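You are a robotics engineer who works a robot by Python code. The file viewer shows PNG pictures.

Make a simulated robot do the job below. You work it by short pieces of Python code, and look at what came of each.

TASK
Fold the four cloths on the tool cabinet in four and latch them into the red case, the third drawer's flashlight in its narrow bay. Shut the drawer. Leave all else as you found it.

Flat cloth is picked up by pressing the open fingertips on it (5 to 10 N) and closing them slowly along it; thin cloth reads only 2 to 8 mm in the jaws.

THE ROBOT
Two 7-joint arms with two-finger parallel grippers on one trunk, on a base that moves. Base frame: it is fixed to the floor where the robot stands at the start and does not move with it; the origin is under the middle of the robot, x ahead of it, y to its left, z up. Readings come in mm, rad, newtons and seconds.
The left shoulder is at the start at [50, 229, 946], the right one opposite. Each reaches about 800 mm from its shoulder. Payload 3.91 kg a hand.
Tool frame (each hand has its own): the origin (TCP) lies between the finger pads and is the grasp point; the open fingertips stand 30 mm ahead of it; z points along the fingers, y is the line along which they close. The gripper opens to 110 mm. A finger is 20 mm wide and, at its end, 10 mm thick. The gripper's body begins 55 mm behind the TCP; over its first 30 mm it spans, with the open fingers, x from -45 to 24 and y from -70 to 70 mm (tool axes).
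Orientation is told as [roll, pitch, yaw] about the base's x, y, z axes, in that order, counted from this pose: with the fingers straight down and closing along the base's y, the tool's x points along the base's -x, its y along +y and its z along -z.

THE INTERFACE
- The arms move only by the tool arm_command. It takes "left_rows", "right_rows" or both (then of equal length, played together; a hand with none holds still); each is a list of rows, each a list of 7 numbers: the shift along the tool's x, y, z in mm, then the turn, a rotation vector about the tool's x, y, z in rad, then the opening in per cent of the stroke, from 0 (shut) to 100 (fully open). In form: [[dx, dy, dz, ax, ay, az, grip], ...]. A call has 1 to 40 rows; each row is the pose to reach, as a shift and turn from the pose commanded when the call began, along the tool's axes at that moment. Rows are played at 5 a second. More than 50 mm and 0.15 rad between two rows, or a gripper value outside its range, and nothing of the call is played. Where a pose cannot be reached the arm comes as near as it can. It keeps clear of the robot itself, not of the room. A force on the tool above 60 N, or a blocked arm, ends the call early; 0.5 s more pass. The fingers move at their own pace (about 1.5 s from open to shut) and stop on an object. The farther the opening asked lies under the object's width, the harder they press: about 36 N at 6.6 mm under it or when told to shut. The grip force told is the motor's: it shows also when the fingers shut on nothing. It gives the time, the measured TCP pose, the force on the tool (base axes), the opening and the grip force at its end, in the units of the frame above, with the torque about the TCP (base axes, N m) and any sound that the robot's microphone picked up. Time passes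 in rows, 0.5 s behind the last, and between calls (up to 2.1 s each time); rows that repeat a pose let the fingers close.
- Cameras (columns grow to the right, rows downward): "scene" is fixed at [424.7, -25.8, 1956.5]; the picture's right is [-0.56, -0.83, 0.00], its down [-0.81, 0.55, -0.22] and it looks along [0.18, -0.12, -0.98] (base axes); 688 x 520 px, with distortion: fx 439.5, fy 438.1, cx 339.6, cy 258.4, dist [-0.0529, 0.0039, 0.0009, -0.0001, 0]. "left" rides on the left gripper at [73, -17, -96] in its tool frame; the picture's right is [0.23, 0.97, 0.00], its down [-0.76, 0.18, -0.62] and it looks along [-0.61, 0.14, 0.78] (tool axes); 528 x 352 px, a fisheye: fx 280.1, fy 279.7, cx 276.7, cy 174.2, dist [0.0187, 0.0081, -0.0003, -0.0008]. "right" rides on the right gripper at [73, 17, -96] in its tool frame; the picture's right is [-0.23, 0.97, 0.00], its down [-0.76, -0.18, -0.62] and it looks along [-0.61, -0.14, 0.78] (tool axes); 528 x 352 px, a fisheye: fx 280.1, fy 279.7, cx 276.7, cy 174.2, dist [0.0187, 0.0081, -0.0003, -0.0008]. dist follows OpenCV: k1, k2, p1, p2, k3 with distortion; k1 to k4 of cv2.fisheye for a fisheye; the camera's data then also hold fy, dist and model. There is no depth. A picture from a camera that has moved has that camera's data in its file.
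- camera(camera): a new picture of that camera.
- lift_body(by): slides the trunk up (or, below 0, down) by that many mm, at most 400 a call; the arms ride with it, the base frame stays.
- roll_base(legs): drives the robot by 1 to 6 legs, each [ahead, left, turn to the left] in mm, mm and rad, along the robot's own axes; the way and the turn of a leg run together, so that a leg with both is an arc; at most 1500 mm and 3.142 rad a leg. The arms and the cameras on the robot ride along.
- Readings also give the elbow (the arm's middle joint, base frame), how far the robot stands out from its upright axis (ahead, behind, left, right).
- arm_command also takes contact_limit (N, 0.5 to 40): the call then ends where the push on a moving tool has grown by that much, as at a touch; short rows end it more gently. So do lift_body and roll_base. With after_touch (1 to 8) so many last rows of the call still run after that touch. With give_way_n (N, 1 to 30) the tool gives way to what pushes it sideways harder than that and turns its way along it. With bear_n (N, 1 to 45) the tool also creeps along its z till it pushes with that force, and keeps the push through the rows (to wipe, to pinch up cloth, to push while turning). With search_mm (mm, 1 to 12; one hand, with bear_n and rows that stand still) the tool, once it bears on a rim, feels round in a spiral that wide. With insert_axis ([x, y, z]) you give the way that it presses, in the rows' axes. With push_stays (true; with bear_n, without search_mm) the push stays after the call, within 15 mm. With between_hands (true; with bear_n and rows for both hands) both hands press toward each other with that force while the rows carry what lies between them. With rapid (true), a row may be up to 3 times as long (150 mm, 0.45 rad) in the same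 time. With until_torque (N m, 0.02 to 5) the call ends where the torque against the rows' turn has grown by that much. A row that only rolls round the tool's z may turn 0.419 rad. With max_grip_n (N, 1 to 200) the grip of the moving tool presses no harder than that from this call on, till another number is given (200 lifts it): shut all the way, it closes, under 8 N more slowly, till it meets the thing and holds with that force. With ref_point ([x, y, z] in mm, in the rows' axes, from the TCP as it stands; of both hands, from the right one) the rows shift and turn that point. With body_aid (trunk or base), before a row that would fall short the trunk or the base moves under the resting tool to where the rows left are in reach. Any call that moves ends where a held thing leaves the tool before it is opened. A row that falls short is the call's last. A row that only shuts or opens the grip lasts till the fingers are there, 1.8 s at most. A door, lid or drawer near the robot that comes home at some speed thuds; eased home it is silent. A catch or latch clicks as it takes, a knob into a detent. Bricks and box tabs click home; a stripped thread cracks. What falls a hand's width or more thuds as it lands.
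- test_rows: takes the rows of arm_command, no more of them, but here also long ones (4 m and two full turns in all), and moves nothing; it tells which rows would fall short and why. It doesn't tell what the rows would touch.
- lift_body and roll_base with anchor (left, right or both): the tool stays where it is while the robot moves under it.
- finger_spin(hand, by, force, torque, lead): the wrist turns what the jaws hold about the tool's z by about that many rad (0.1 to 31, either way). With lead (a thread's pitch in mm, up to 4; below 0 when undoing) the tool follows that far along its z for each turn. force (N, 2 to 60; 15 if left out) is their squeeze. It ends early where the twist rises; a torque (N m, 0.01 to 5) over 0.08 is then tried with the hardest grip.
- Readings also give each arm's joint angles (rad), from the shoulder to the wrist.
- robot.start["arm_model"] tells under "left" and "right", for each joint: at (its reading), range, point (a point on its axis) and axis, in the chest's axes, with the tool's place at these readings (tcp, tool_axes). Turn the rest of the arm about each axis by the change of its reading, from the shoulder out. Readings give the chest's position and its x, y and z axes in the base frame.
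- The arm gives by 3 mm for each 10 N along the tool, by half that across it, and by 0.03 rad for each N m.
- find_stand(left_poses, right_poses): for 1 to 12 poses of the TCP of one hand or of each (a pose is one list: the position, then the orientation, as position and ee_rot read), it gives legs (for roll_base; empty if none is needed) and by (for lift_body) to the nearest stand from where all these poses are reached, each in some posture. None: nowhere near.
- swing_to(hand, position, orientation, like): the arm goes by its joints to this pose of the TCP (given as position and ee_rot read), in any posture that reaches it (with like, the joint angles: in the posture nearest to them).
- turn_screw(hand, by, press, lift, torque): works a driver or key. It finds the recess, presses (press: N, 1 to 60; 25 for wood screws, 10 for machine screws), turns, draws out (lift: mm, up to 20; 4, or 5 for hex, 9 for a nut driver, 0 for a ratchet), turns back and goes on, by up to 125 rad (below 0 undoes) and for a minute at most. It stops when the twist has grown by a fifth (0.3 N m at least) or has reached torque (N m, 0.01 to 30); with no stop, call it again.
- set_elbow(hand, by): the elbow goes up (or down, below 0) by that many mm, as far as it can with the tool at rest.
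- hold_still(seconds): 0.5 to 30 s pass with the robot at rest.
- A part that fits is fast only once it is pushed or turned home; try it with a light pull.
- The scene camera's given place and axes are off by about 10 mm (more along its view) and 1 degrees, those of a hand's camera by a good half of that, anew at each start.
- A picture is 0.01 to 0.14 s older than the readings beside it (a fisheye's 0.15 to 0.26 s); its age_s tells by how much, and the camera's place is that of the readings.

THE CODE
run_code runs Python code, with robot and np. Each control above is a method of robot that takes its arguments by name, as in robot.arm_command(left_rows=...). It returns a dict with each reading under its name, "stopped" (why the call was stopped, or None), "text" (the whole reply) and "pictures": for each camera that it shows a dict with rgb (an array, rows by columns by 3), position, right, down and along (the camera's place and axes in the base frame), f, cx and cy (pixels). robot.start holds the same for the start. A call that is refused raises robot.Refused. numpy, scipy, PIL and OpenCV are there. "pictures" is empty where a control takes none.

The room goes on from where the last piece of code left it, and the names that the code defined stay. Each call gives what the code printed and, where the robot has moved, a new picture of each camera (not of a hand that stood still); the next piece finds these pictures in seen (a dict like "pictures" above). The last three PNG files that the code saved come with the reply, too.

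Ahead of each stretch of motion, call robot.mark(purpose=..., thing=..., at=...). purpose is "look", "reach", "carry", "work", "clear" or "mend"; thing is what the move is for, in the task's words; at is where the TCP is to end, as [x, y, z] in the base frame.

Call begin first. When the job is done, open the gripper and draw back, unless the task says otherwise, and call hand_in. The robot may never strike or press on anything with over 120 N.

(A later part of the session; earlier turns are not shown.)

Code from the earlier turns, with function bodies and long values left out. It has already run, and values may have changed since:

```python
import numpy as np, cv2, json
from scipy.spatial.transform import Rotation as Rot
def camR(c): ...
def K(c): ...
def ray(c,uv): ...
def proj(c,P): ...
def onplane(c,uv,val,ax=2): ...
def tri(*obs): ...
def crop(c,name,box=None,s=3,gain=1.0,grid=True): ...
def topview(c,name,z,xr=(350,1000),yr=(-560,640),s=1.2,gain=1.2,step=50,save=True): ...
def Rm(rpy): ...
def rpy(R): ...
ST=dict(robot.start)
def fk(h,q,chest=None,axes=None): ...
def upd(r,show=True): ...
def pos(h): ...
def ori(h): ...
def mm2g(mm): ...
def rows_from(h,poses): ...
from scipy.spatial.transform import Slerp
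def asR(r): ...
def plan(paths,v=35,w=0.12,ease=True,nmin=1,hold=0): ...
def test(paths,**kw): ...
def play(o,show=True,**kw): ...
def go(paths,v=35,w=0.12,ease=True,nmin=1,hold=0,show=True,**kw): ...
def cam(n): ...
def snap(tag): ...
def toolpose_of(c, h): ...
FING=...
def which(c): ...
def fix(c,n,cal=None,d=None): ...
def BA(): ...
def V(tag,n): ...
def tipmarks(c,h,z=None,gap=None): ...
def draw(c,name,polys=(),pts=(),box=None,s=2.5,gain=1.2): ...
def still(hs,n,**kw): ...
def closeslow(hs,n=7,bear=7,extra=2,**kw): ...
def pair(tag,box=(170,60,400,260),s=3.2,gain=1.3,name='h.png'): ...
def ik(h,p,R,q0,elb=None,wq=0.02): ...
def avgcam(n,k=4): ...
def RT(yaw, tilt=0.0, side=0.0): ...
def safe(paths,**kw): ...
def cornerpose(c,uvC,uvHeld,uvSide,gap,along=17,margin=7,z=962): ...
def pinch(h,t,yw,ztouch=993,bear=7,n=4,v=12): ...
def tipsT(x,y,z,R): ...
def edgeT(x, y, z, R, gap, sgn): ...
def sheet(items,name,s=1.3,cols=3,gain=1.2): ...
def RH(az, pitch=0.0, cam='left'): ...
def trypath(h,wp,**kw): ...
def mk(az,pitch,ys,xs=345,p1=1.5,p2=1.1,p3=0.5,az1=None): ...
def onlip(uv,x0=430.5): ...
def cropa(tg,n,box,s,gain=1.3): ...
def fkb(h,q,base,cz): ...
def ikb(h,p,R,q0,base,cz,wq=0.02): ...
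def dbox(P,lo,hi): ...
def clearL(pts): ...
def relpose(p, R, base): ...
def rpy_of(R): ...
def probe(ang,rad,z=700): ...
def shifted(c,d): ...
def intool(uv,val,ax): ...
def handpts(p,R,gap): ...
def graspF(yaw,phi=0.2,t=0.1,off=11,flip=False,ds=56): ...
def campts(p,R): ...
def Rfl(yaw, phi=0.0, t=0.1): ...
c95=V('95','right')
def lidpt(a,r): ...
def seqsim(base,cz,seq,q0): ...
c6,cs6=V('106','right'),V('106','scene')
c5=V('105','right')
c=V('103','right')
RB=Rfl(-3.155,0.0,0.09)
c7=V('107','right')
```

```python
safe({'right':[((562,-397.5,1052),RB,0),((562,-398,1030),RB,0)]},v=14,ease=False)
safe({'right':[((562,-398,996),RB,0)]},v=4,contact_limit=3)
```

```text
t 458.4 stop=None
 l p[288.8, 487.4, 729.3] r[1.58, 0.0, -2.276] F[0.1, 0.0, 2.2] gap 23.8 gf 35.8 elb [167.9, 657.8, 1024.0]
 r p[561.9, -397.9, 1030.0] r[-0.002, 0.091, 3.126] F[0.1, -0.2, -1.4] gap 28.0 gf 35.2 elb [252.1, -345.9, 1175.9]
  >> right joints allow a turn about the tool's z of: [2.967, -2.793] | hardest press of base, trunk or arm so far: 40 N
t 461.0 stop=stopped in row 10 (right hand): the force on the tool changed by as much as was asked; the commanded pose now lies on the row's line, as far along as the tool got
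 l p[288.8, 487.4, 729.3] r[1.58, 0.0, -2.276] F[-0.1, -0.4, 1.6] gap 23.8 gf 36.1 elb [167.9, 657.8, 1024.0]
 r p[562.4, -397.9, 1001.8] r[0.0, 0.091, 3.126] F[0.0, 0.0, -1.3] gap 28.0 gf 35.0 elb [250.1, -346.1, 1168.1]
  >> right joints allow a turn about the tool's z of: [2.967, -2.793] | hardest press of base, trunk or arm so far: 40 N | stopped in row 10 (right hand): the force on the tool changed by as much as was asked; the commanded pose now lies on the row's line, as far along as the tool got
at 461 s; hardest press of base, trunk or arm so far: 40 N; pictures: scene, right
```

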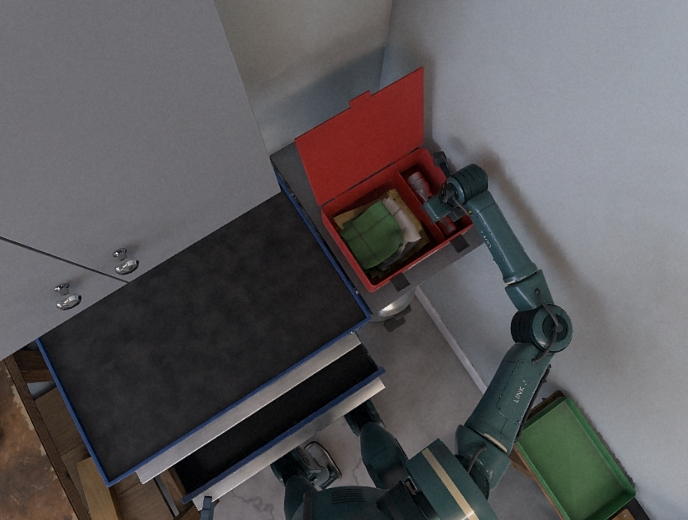

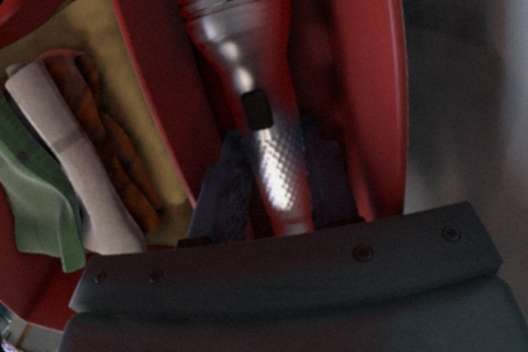

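```python
CY=-0.028   # the case's heading
def Rlid(tilt,side=0.):
    return Rot.from_euler('z',CY).as_matrix()@RT(-np.pi/2,tilt)@Rot.from_euler('y',-side).as_matrix()
HG=np.array([699.,-305.5,1052]);RTAB=224.
def tabtip(a,r=None):
    r=RTAB if r is None else r
    return HG+Rot.from_euler('z',CY).apply([-r*np.cos(a),0,r*np.sin(a)])
def cage(adeg,tilt,side,g,ye,d):
    R=Rlid(tilt,side);R_n=Rlid(tilt,0)
    tip=tabtip(np.radians(adeg))-ye*R_n[:,1]+d*R_n[:,2]
    return (tip-30*R[:,2],R,mm2g(g))
CG=[(109,0.6,0.25,54,21,28),(98,0.63,0.22,42,15,26),(87,0.68,0.18,30,9,23),(70,0.78,0.1,22,3,20),(50,0.92,0.03,18,0,17),(30,1.08,0,18,0,14),(12,1.2,0,18,0,11),(0,1.25,0,18,0,9)]
W=[cage(*a) for a in CG]
print(np.round(W[0][1],2))
pre=(W[0][0]-48*W[0][1][:,2],W[0][1],W[0][2])
Rm_=Slerp([0,1],Rot.from_matrix([RB,pre[1]]))(0.55).as_matrix()
wp=[((562,-397,1075),RB,mm2g(35)),((610,-350,1195),Rm_,mm2g(45)),pre]
print(np.round(pre[0]),trypath('right',wp,v=35,w=0.13),trypath('right',wp+W,v=45,w=0.14))
seqsim(tuple(ST['robot x, y, heading']),1194,[('w%d'%i,w_[0],w_[1]) for i,w_ in enumerate(wp+W)],np.array(ST['right_joint angles']))
```

```text
[[ 0.17  0.83  0.54]
 [ 0.96 -0.02 -0.26]
 [-0.2   0.56 -0.8 ]]
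[ 728. -287. 1291.] (16, 'every row is in reach') (26, 'every row is in reach')
  w0       [ 1.44  1.23 -1.13  1.14 -1.74  1.75 -0.1 ] err 0.0 elb [ 259. -343. 1187.] ymin -345 d 535
  w1       [ 1.7   1.1  -1.16  1.27 -1.98  1.81 -0.74] err 0.0 elb [ 293. -325. 1223.] ymin -341 d 515
  w2       [ 1.91  0.7  -1.23  0.8  -2.1   1.58 -1.47] err 0.0 elb [ 372. -241. 1282.] ymin -317 d 577
  w3       [ 1.85  0.66 -1.23  0.68 -2.11  1.46 -1.52] err 0.0 elb [ 384. -230. 1270.] ymin -240 d 588
  w4       [ 1.83  0.83 -1.2   0.97 -2.07  1.55 -1.42] err 0.0 elb [ 353. -271. 1259.] ymin -271 d 558
  w5       [ 1.81  0.98 -1.15  1.23 -2.01  1.58 -1.34] err 0.0 elb [ 318. -304. 1246.] ymin -304 d 522
  w6       [ 1.73  1.25 -1.09  1.58 -1.87  1.51 -1.25] err 0.0 elb [ 250. -345. 1222.] ymin -345 d 458
  w7       [ 1.64  1.62 -1.11  1.94 -1.74  1.21 -1.18] err 0.0 elb [ 141. -368. 1203.] ymin -368 d 379
  w8       [ 1.6   1.97 -1.34  2.21 -1.8   0.75 -1.15] err 0.0 elb [  35. -351. 1196.] ymin -368 d 309
  w9       [ 1.65  2.15 -1.7   2.32 -2.15  0.42 -1.03] err 0.0 elb [ -13. -329. 1179.] ymin -348 d 280
  w10      [ 1.83  2.21 -2.    2.31 -2.41  0.31 -0.96] err 0.0 elb [ -24. -318. 1143.] ymin -328 d 284
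at 461 s; hardest press of base, trunk or arm so far: 40 N; pictures: scene
```

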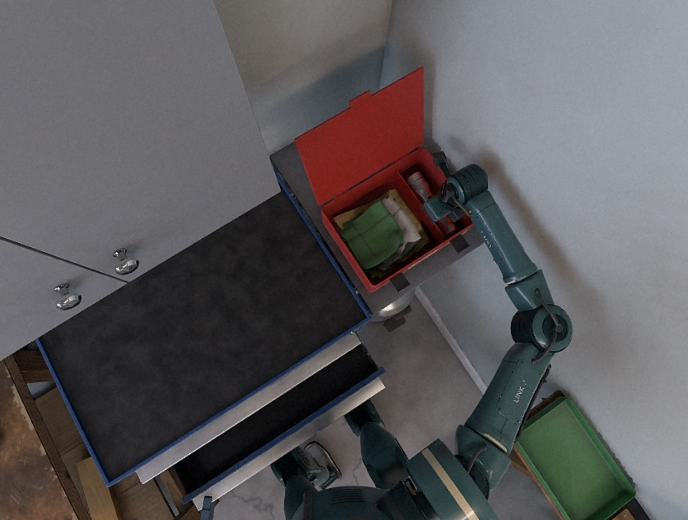

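```python
robot.mark(purpose='clear',thing='flashlight in the narrow bay',at=[562,-397,1075])
p0=pos('right');g=mm2g(35)
path=[(p0,RB,g),(p0,RB,g),(p0+[0,0,3],RB,g),(p0+[0,0,14],RB,g),(p0+[0,0,34],RB,g),(p0+[0,0.5,60],RB,g),(p0+[0,2,88],RB,g)]
r=play({'right':path})
snap('108')
if r['stopped'] is None and abs(r['right_wrist_force'][2]-0.8)<1.2:
    robot.mark(purpose='reach',thing='lid of the red case',at=[round(v) for v in pre[0]])
    safe({'right':wp[1:]},v=35,w=0.13)
snap('109')
crop(V('108','right'),'r0.png',None,2,1.7)
draw(V('109','right'),'r.png',polys=[[tabtip(np.radians(109))+[0,20,0],tabtip(np.radians(109))-[0,20,0],tabtip(np.radians(109),210)-[0,20,0],tabtip(np.radians(109),210)+[0,20,0]]],s=2.4,gain=1.3)
```

```text
t 462.8 stop=None
 l p[288.8, 487.4, 729.3] r[1.58, 0.0, -2.276] F[-0.4, -0.4, 1.6] gap 23.8 gf 35.9 elb [167.9, 657.8, 1024.0]
 r p[561.8, -395.5, 1090.4] r[-0.002, 0.091, 3.135] F[0.0, -0.2, 0.7] gap 35.0 gf 0.1 elb [262.8, -342.0, 1189.9]
  >> right joints allow a turn about the tool's z of: [3.142, -2.793] | hardest press of base, trunk or arm so far: 40 N
t 465.9 stop=None
 l p[288.8, 487.4, 729.3] r[1.58, 0.0, -2.276] F[-0.2, -0.1, 2.2] gap 23.8 gf 36.2 elb [167.9, 657.8, 1024.0]
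 r p[729.0, -286.9, 1290.7] r[0.613, -0.204, -1.742] F[0.3, 0.1, 0.7] gap 52.5 gf 0.0 elb [372.9, -237.9, 1281.0]
  >> right joints allow a turn about the tool's z of: [4.712, -1.571] | hardest press of base, trunk or arm so far: 40 N
at 466 s; hardest press of base, trunk or arm so far: 40 N; pictures: scene, right, r0.png, r.png
```

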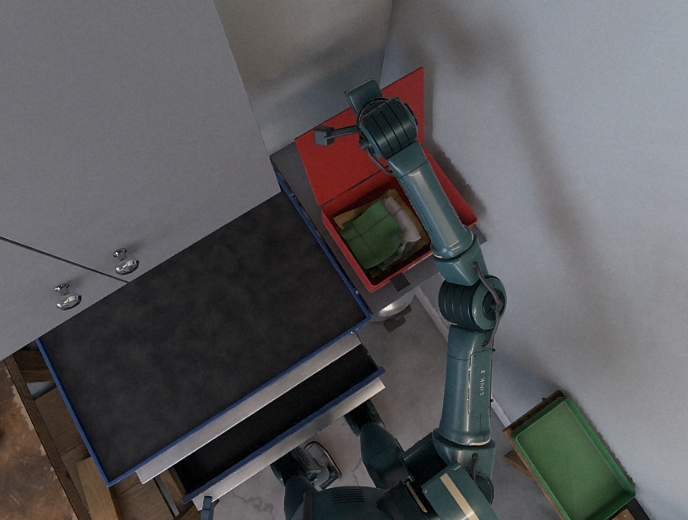

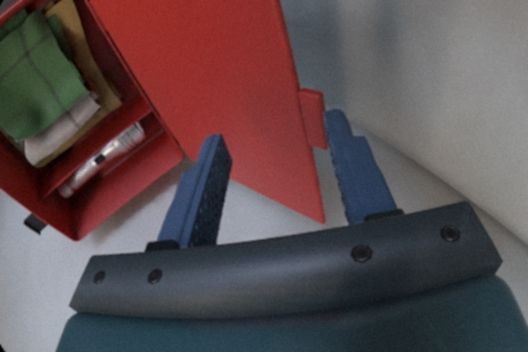

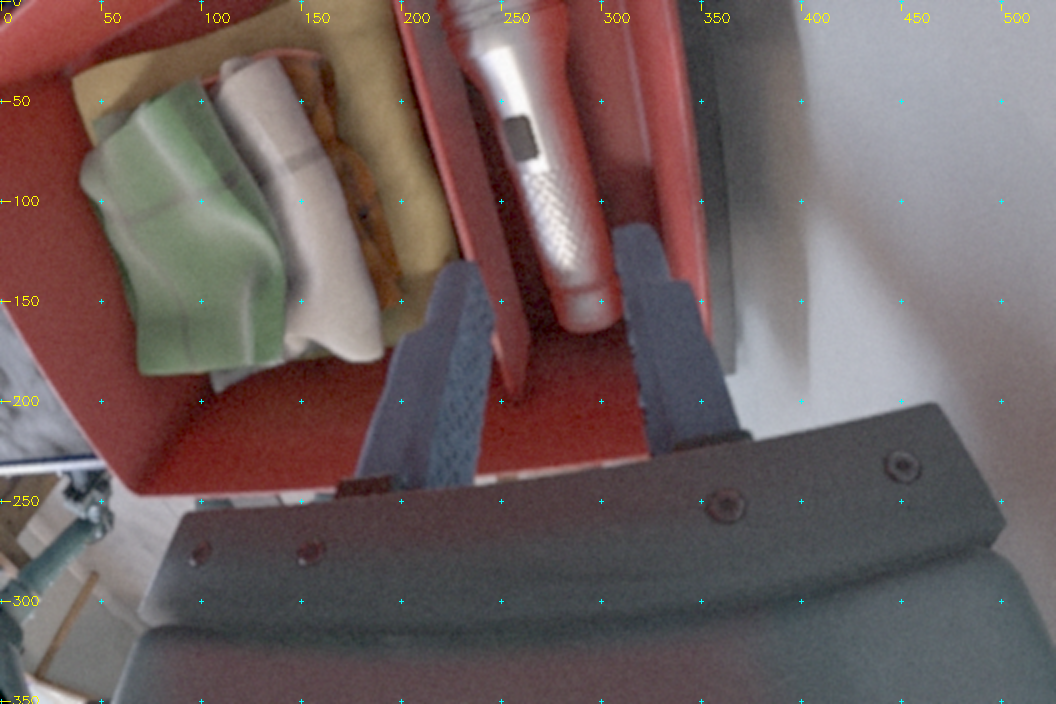

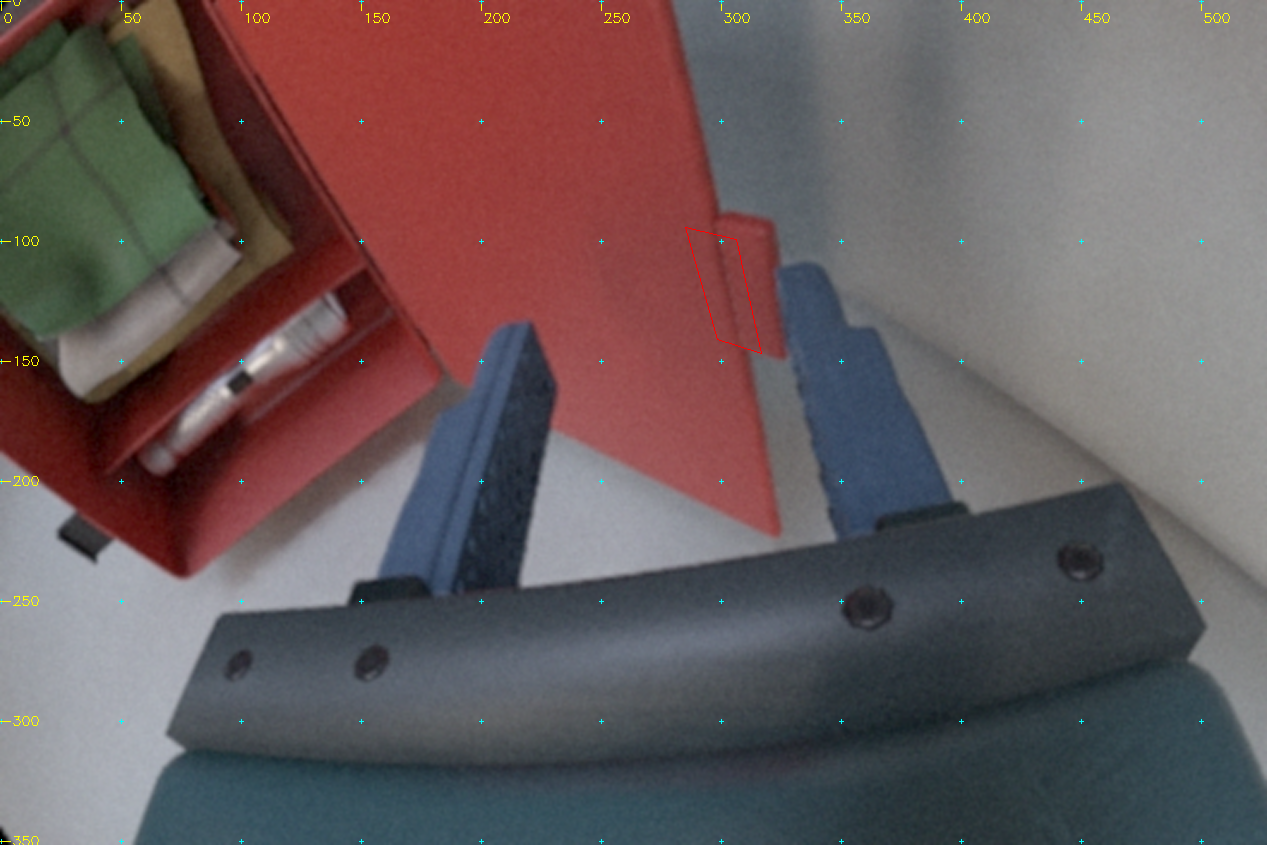

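```python
c9=V('109','right');cs=V('104','scene')
crop(c9,'r.png',(270,70,360,235),6,1.3)
for nm,a,b in[('tab L tip',(321,91),(349.3,100.7)),('tab R tip',(327,149),(368.5,89.7)),('tab L root',(299,88),(350.3,106.6)),('tab R root',(312,146),(370,95.5)),('lid R corner',(324.5,223),(422.5,66.3)),('hinge R',(184,152),(422,143)),('rim FR',(76,240),(476.5,219))]:
    print(nm,tri((c9,a),(cs,b)))
for y in(-436,-441,-446): print(y,np.round(onplane(c9,(324.5,223),y,1),1),np.round(onplane(c9,(184,152),y,1),1),np.round(onplane(c9,(76,240),y+8,1),1))
for yc in(-303,-308,-313): print(yc,[np.round(onplane(c9,uv,yc+dy,1),1).tolist() for uv,dy in[((321,91),20),((327,149),-20),((299,88),20),((312,146),-20)]])
print('hinge line',[np.round(onplane(c9,uv,1052),1).tolist() for uv in[(92,0),(120,55),(150,105),(184,152)]])
```

```text
tab L tip (array([ 772.3, -277.7, 1275.4]), [1.3, 1.3])
tab R tip (array([ 769.4, -317.5, 1277.1]), [0.4, 0.4])
tab L root (array([ 766.3, -276.1, 1265.9]), [1.2, 1.2])
tab R root (array([ 763.6, -316.5, 1269.1]), [1.4, 1.4])
lid R corner (array([ 763.2, -433.9, 1261.8]), [2.0, 2.0])
hinge R (array([ 700.7, -431.2, 1057.6]), [0.7, 0.7])
rim FR (array([ 493.4, -427.1, 1055.5]), [3.8, 3.8])
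-436 [ 765.5 -436.  1261.7] [ 700.2 -436.  1050.5] [ 496.9 -428.  1060. ]
-441 [ 766.7 -441.  1259.6] [ 700.1 -441.  1044.1] [ 492.5 -433.  1053.6]
-446 [ 768.  -446.  1257.5] [ 700.  -446.  1037.7] [ 488.1 -438.  1047.2]
-303 [[778.1, -283.0, 1269.8], [772.7, -323.0, 1273.5], [772.7, -283.0, 1258.0], [768.1, -323.0, 1264.5]]
-308 [[782.1, -288.0, 1264.7], [775.2, -328.0, 1270.0], [776.4, -288.0, 1252.3], [770.5, -328.0, 1260.8]]
-313 [[786.1, -293.0, 1259.5], [777.8, -333.0, 1266.6], [780.1, -293.0, 1246.5], [772.9, -333.0, 1257.0]]
hinge line [[709.4, -207.2, 1052.0], [704.0, -273.7, 1052.0], [700.3, -345.6, 1052.0], [700.2, -434.9, 1052.0]]
at 466 s; hardest press of base, trunk or arm so far: 40 N; pictures: r.png
```

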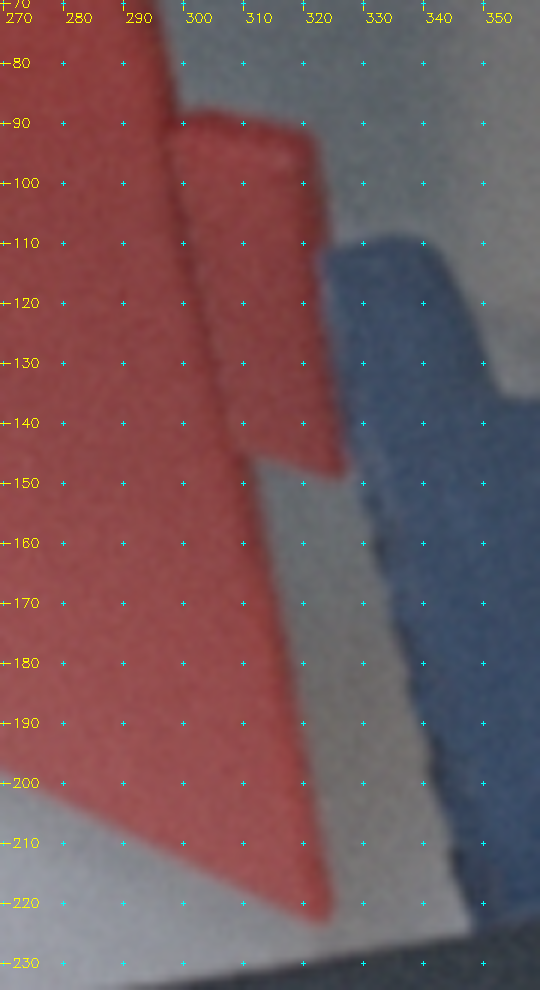

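```python
HG=np.array([703.,-302,1054]);RTAB=230.5
print(np.round(tabtip(np.radians(108)),1))
CG=[(108,0.6,0.25,54,20.5,27),(97,0.63,0.22,43,16,26),(86,0.68,0.18,31,10,23),(70,0.78,0.1,22,3,20),(50,0.92,0.03,18,0,17),(30,1.08,0,18,0,14),(12,1.2,0,18,0,11),(0,1.25,0,18,0,9)]
W=[cage(*a) for a in CG]
w0=W[0];via=(w0[0]-32*w0[1][:,2],w0[1],w0[2])
print(np.round(via[0]),np.round(w0[0]),trypath('right',[via]+W[:4],v=20))
robot.mark(purpose='reach',thing='lid of the red case (its tab)',at=[round(v) for v in w0[0]])
r=safe({'right':[via,w0]},v=9,contact_limit=4)
snap('110')
crop(V('110','right'),'r.png',(150,60,430,280),4,1.3)
```

```text
[ 774.2 -304.  1273.2]
[ 739. -288. 1289.] [ 756. -296. 1263.] (11, 'every row is in reach')
t 468.1 stop=None
 l p[288.8, 487.4, 729.3] r[1.58, 0.0, -2.276] F[-0.2, -0.6, 1.4] gap 23.8 gf 35.9 elb [167.9, 657.8, 1024.0]
 r p[756.3, -296.6, 1263.4] r[0.615, -0.204, -1.746] F[0.3, 0.1, 0.8] gap 52.5 gf 0.1 elb [388.1, -218.0, 1277.8]
  >> right joints allow a turn about the tool's z of: [4.712, -1.396] | hardest press of base, trunk or arm so far: 40 N
at 468 s; hardest press of base, trunk or arm so far: 40 N; pictures: scene, right, r.png
```

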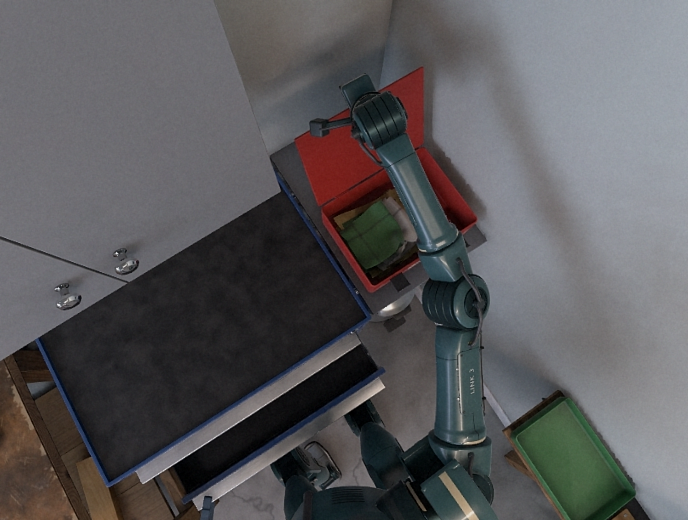

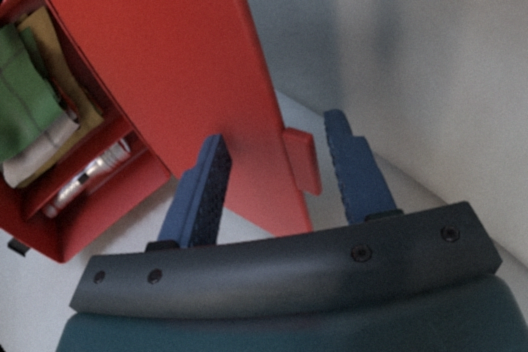

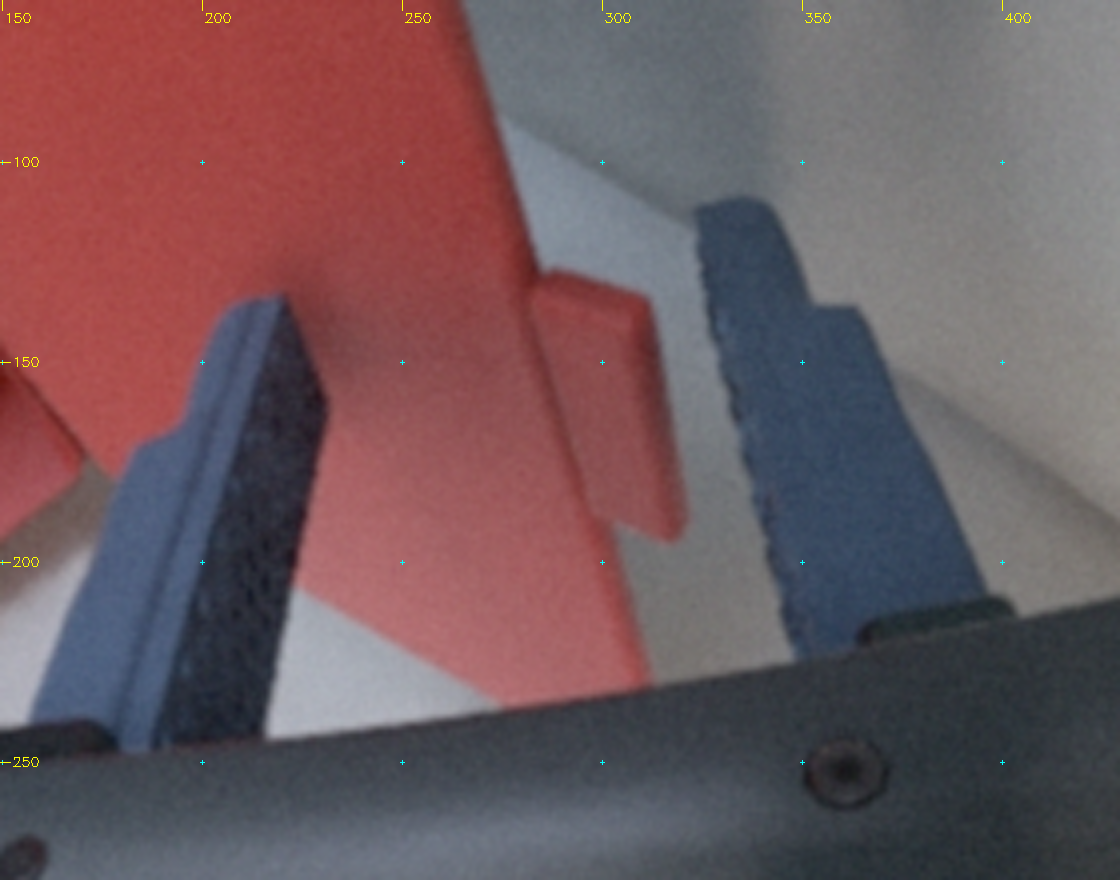

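```python
c10=V('110','right')
for nm,a,b in[('tab L tip',(321.5,91),(312,134)),('tab R tip',(327,149),(320,194)),('tab R root',(311,145),(301,189))]:
    P,e=tri((c9,a),(c10,b));print(nm,P,e,np.round(ori('right').T@(P-pos('right')),1))
```

```text
tab L tip [ 772.2 -275.7 1276.7] [0.7, 0.7] [20.2 20.1 -7.6]
tab R tip [ 772.2 -322.9 1272.7] [0.8, 0.8] [-24.5  19.1   8.1]
tab R root [ 766.4 -319.9 1265.1] [0.8, 0.8] [-21.1   9.9  10.2]
at 468 s; hardest press of base, trunk or arm so far: 40 N; pictures: none, as the robot has not moved
```

```python
robot.mark(purpose='work',thing='lid of the red case (close it)',at=[round(v) for v in W[-1][0]])
r=safe({'right':W[1:3]+[cage(78,0.73,0.14,26,6,21.5)]},v=8,contact_limit=7)
snap('111')
crop(V('111','right'),'r.png',(150,20,430,280),4,1.3)
```

```text
t 473.1 stop=None
 l p[288.8, 487.4, 729.3] r[1.58, 0.0, -2.276] F[0.0, -0.7, 1.4] gap 23.8 gf 35.8 elb [167.9, 657.8, 1024.0]
 r p[645.5, -296.5, 1281.9] r[0.736, -0.106, -1.686] F[0.5, 0.3, 0.9] gap 26.9 gf 0.1 elb [292.0, -323.0, 1234.9]
  >> right joints allow a turn about the tool's z of: [4.363, -1.745] | hardest press of base, trunk or arm so far: 40 N
at 473 s; hardest press of base, trunk or arm so far: 40 N; pictures: scene, right, r.png
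```

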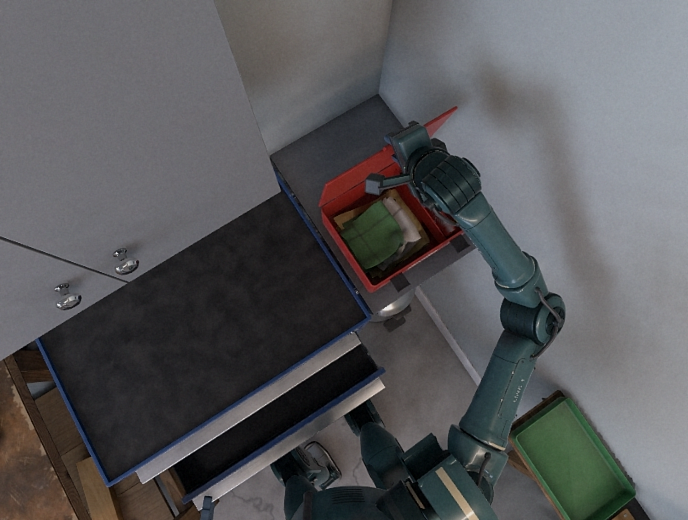

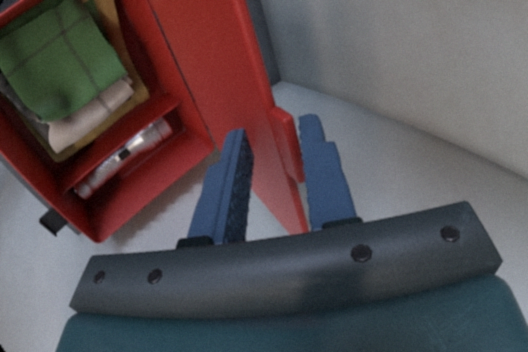

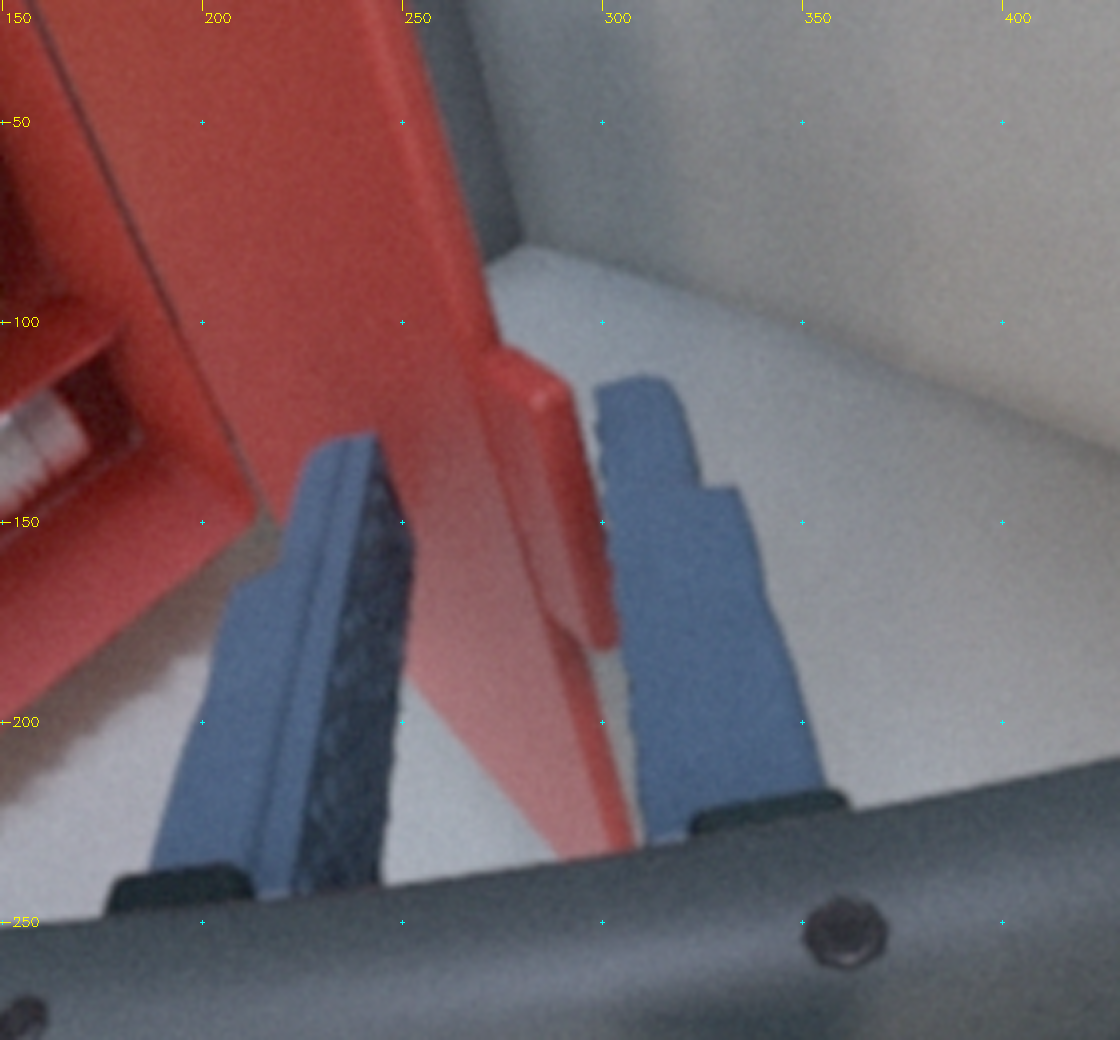

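```python
Wb=[cage(64,0.82,0.08,21,3,19),cage(50,0.92,0.03,18,0,17),cage(35,1.04,0,18,0,15),cage(20,1.15,0,18,0,13)]
r=safe({'right':Wb},v=20,w=0.08)
snap('112');c12=V('112','right')
crop(c12,'r.png',(150,20,430,280),4,1.4)
```

```text
t 476.3 stop=None
 l p[288.8, 487.4, 729.3] r[1.58, 0.0, -2.274] F[-0.4, -0.4, 2.0] gap 23.8 gf 36.0 elb [167.9, 657.8, 1024.0]
 r p[471.0, -294.1, 1140.0] r[1.147, 0.001, -1.604] F[0.2, 0.2, 0.8] gap 19.9 gf 0.4 elb [2.0, -338.0, 1199.0]
  >> right joints allow a turn about the tool's z of: [4.363, -2.967] | hardest press of base, trunk or arm so far: 40 N
at 476 s; hardest press of base, trunk or arm so far: 40 N; pictures: scene, right, r.png
```

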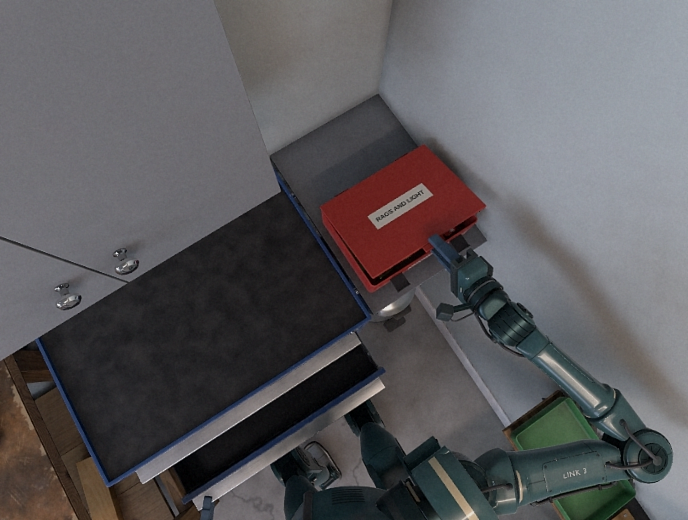

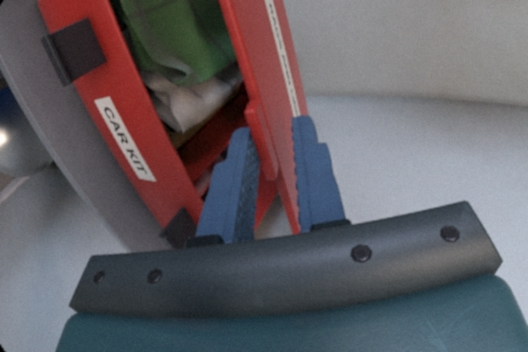

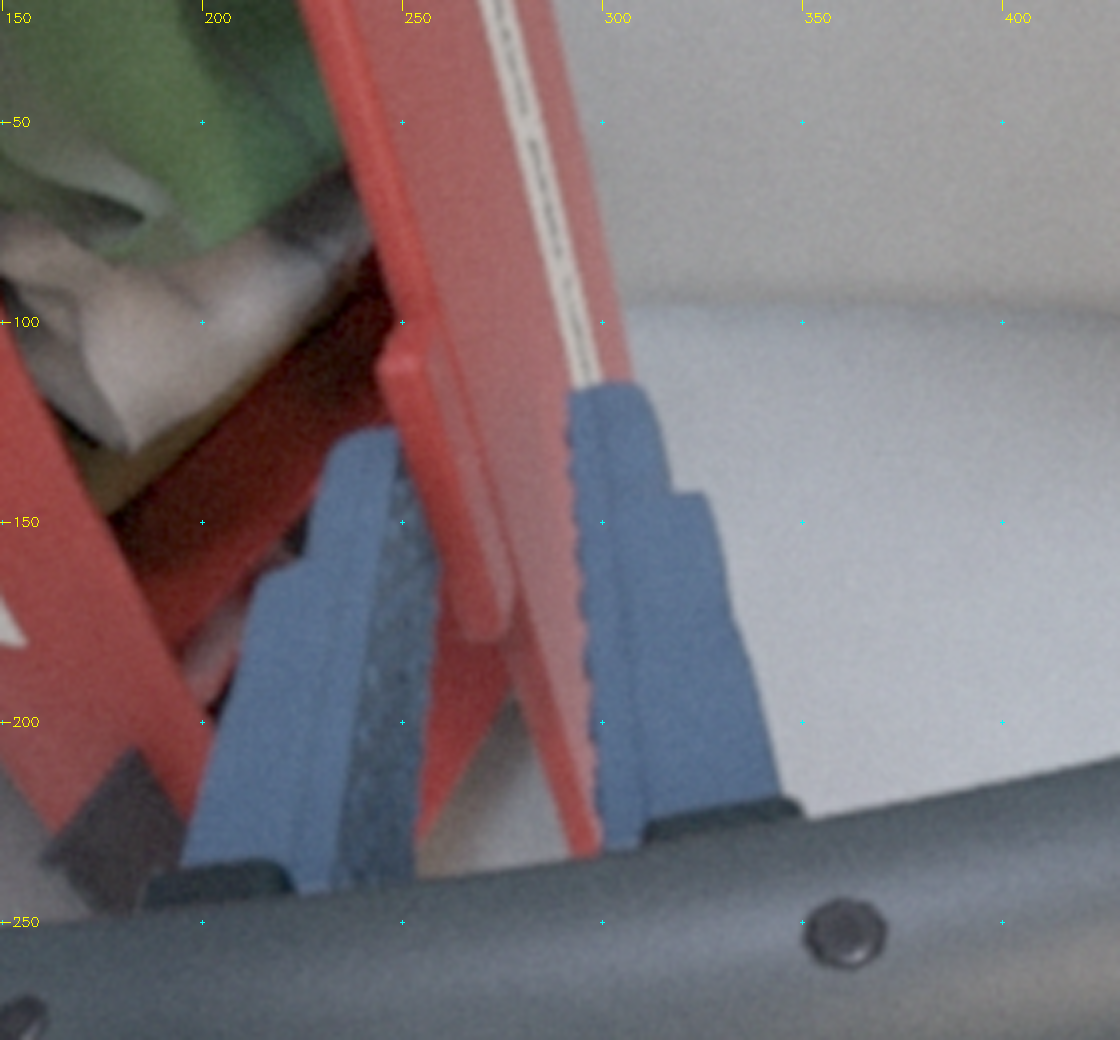

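```python
Rr=ori('right');pr=pos('right')
for uv,y in[((250,111),-278),((271,179),-321)]:
    P=onplane(c12,uv,y,1);print(np.round(P,1),np.round(Rr.T@(P-pr),1),round(np.hypot(P[0]-HG[0],P[2]-HG[2]),1))
crop(c12,'r.png',(20,0,220,260),4,1.7)
crop(c95,'r2.png',(105,55,305,215),5,1.7)
```

```text
[ 497.5 -278.  1118.4] [17.  -9.  32.6] 215.3
[ 493.5 -321.  1120.2] [-26.2  -8.4  29.5] 219.7
at 476 s; hardest press of base, trunk or arm so far: 40 N; pictures: r.png, r2.png
```

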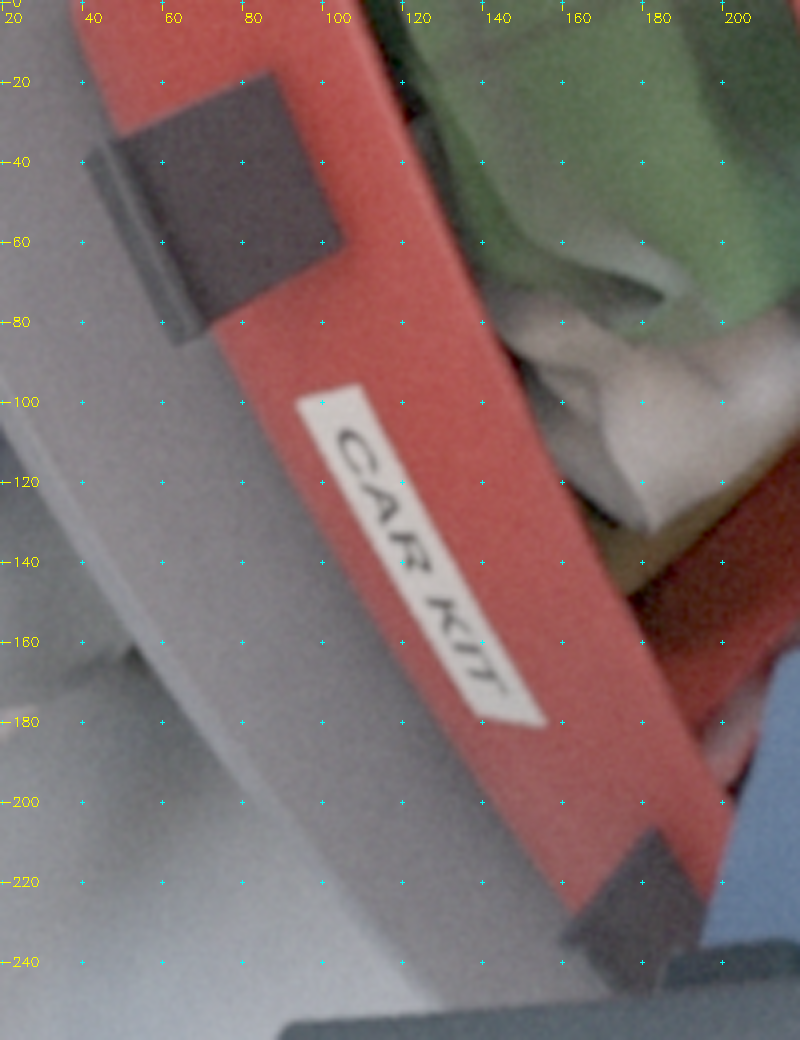

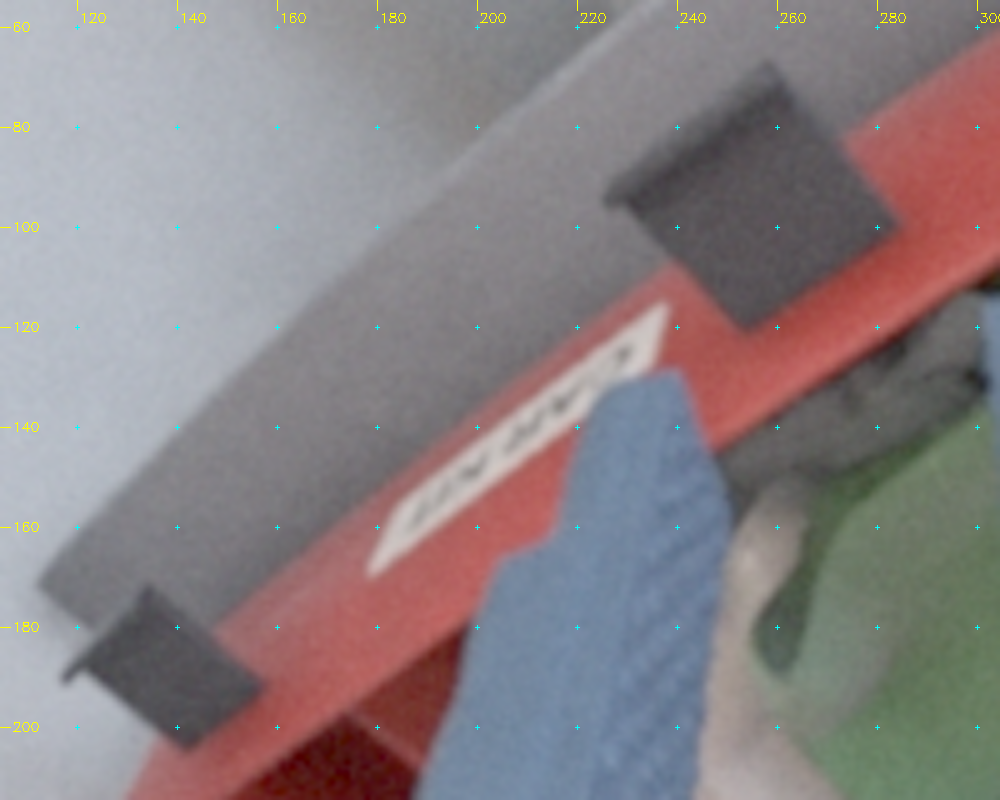

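```python
T=[('label top L',(109.5,95.5),(238,115)),('label top R',(156,181),(178,170)),('L clasp root L',(87.5,17),(284.5,99.5)),('L clasp root R',(105.5,60),(254,121)),
('L hook L',(41,39),(258,66.5)),('L hook R',(63,86),(225,94.5)),('R clasp root L',(183,206),(157.5,192)),('R clasp tip L',(159,236),(134,171.5))]
for nm,a,b in T: print(nm,tri((c12,a),(c95,b)))
print('hooks via c5',tri((c12,(41,39)),(c5,(311,92))),tri((c12,(63,86)),(c5,(354,91))),tri((c95,(117,191)),(c5,(521,101)),(c6,(390,196))),tri((c95,(134,171.5)),(c5,(492,96)),(c6,(355,199))))
print('R root R',onplane(c95,(142,205),1029))
print('rim',[np.round(onplane(c12,uv,493,0),1).tolist() for uv in[(108,0),(147,90),(200,195)]])
cs12=V('112','scene');crop(cs12,'s.png',(350,190,500,310),7,1.5)
```

```text
label top L (array([ 489.5, -252. , 1002.8]), [6.0, 6.0])
label top R (array([ 488.7, -335.3, 1008.1]), [0.5, 0.5])
L clasp root L (array([ 490.7, -199.5, 1028.9]), [0.3, 0.3])
L clasp root R (array([ 490.4, -230. , 1027.9]), [0.2, 0.2])
L hook L (array([ 458.7, -198.8, 1026.1]), [0.2, 0.2])
L hook R (array([ 457.3, -230.1, 1030.4]), [1.3, 1.3])
R clasp root L (array([ 486. , -357.9, 1029.3]), [0.6, 0.6])
R clasp tip L (array([ 455. , -362.5, 1023. ]), [0.5, 0.5])
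hooks via c5 (array([ 457.6, -198.7, 1029. ]), [0.4, 0.4]) (array([ 456.8, -229.9, 1028.7]), [0.4, 0.4]) (array([ 454.1, -387.4, 1036.2]), [0.3, 0.5, 0.2]) (array([ 454. , -356.5, 1029.6]), [1.0, 1.1, 1.2])
R root R [ 485.43  -388.963 1029.   ]
rim [[493.0, -197.9, 1053.5], [493.0, -257.1, 1052.7], [493.0, -347.7, 1050.0]]
at 476 s; hardest press of base, trunk or arm so far: 40 N; pictures: s.png
```

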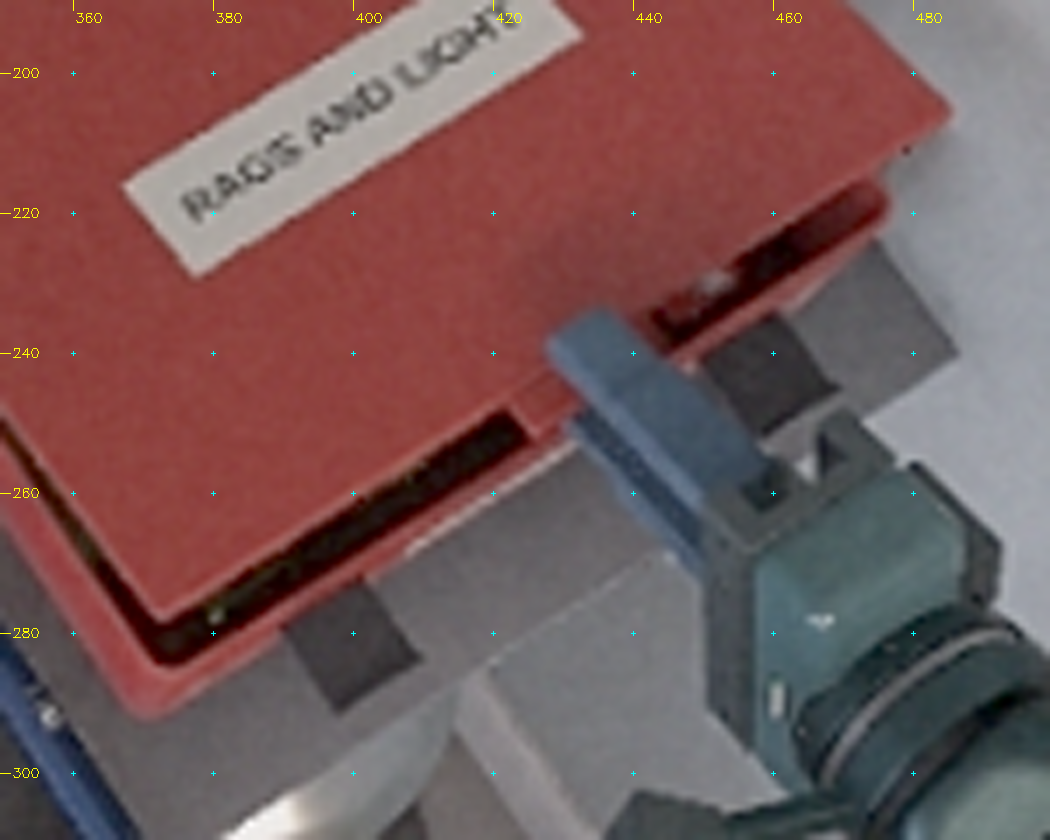

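```python
Wc=[cage(10,1.2,0,18,0,11),cage(3,1.25,0,18,0,9.5),cage(0,1.25,0,18,0,9)]
r=safe({'right':Wc},v=9,w=0.05)
snap('113');c13=V('113','right')
crop(c13,'r.png',(60,0,380,260),3.5,1.5)
crop(V('113','scene'),'s.png',(310,130,500,310),6,1.4)
```

```text
t 478.7 stop=None
 l p[288.8, 487.4, 729.3] r[1.58, 0.0, -2.274] F[-0.3, -0.6, 2.3] gap 23.8 gf 36.0 elb [167.9, 657.8, 1024.0]
 r p[452.5, -296.2, 1060.2] r[1.251, 0.0, -1.595] F[0.3, 0.7, 1.5] gap 19.9 gf 0.1 elb [-25.0, -319.8, 1152.1]
  >> right joints allow a turn about the tool's z of: [4.712, -2.443] | heard: thud | hardest press of base, trunk or arm so far: 40 N
at 479 s; hardest press of base, trunk or arm so far: 40 N; pictures: scene, right, r.png, s.png
```

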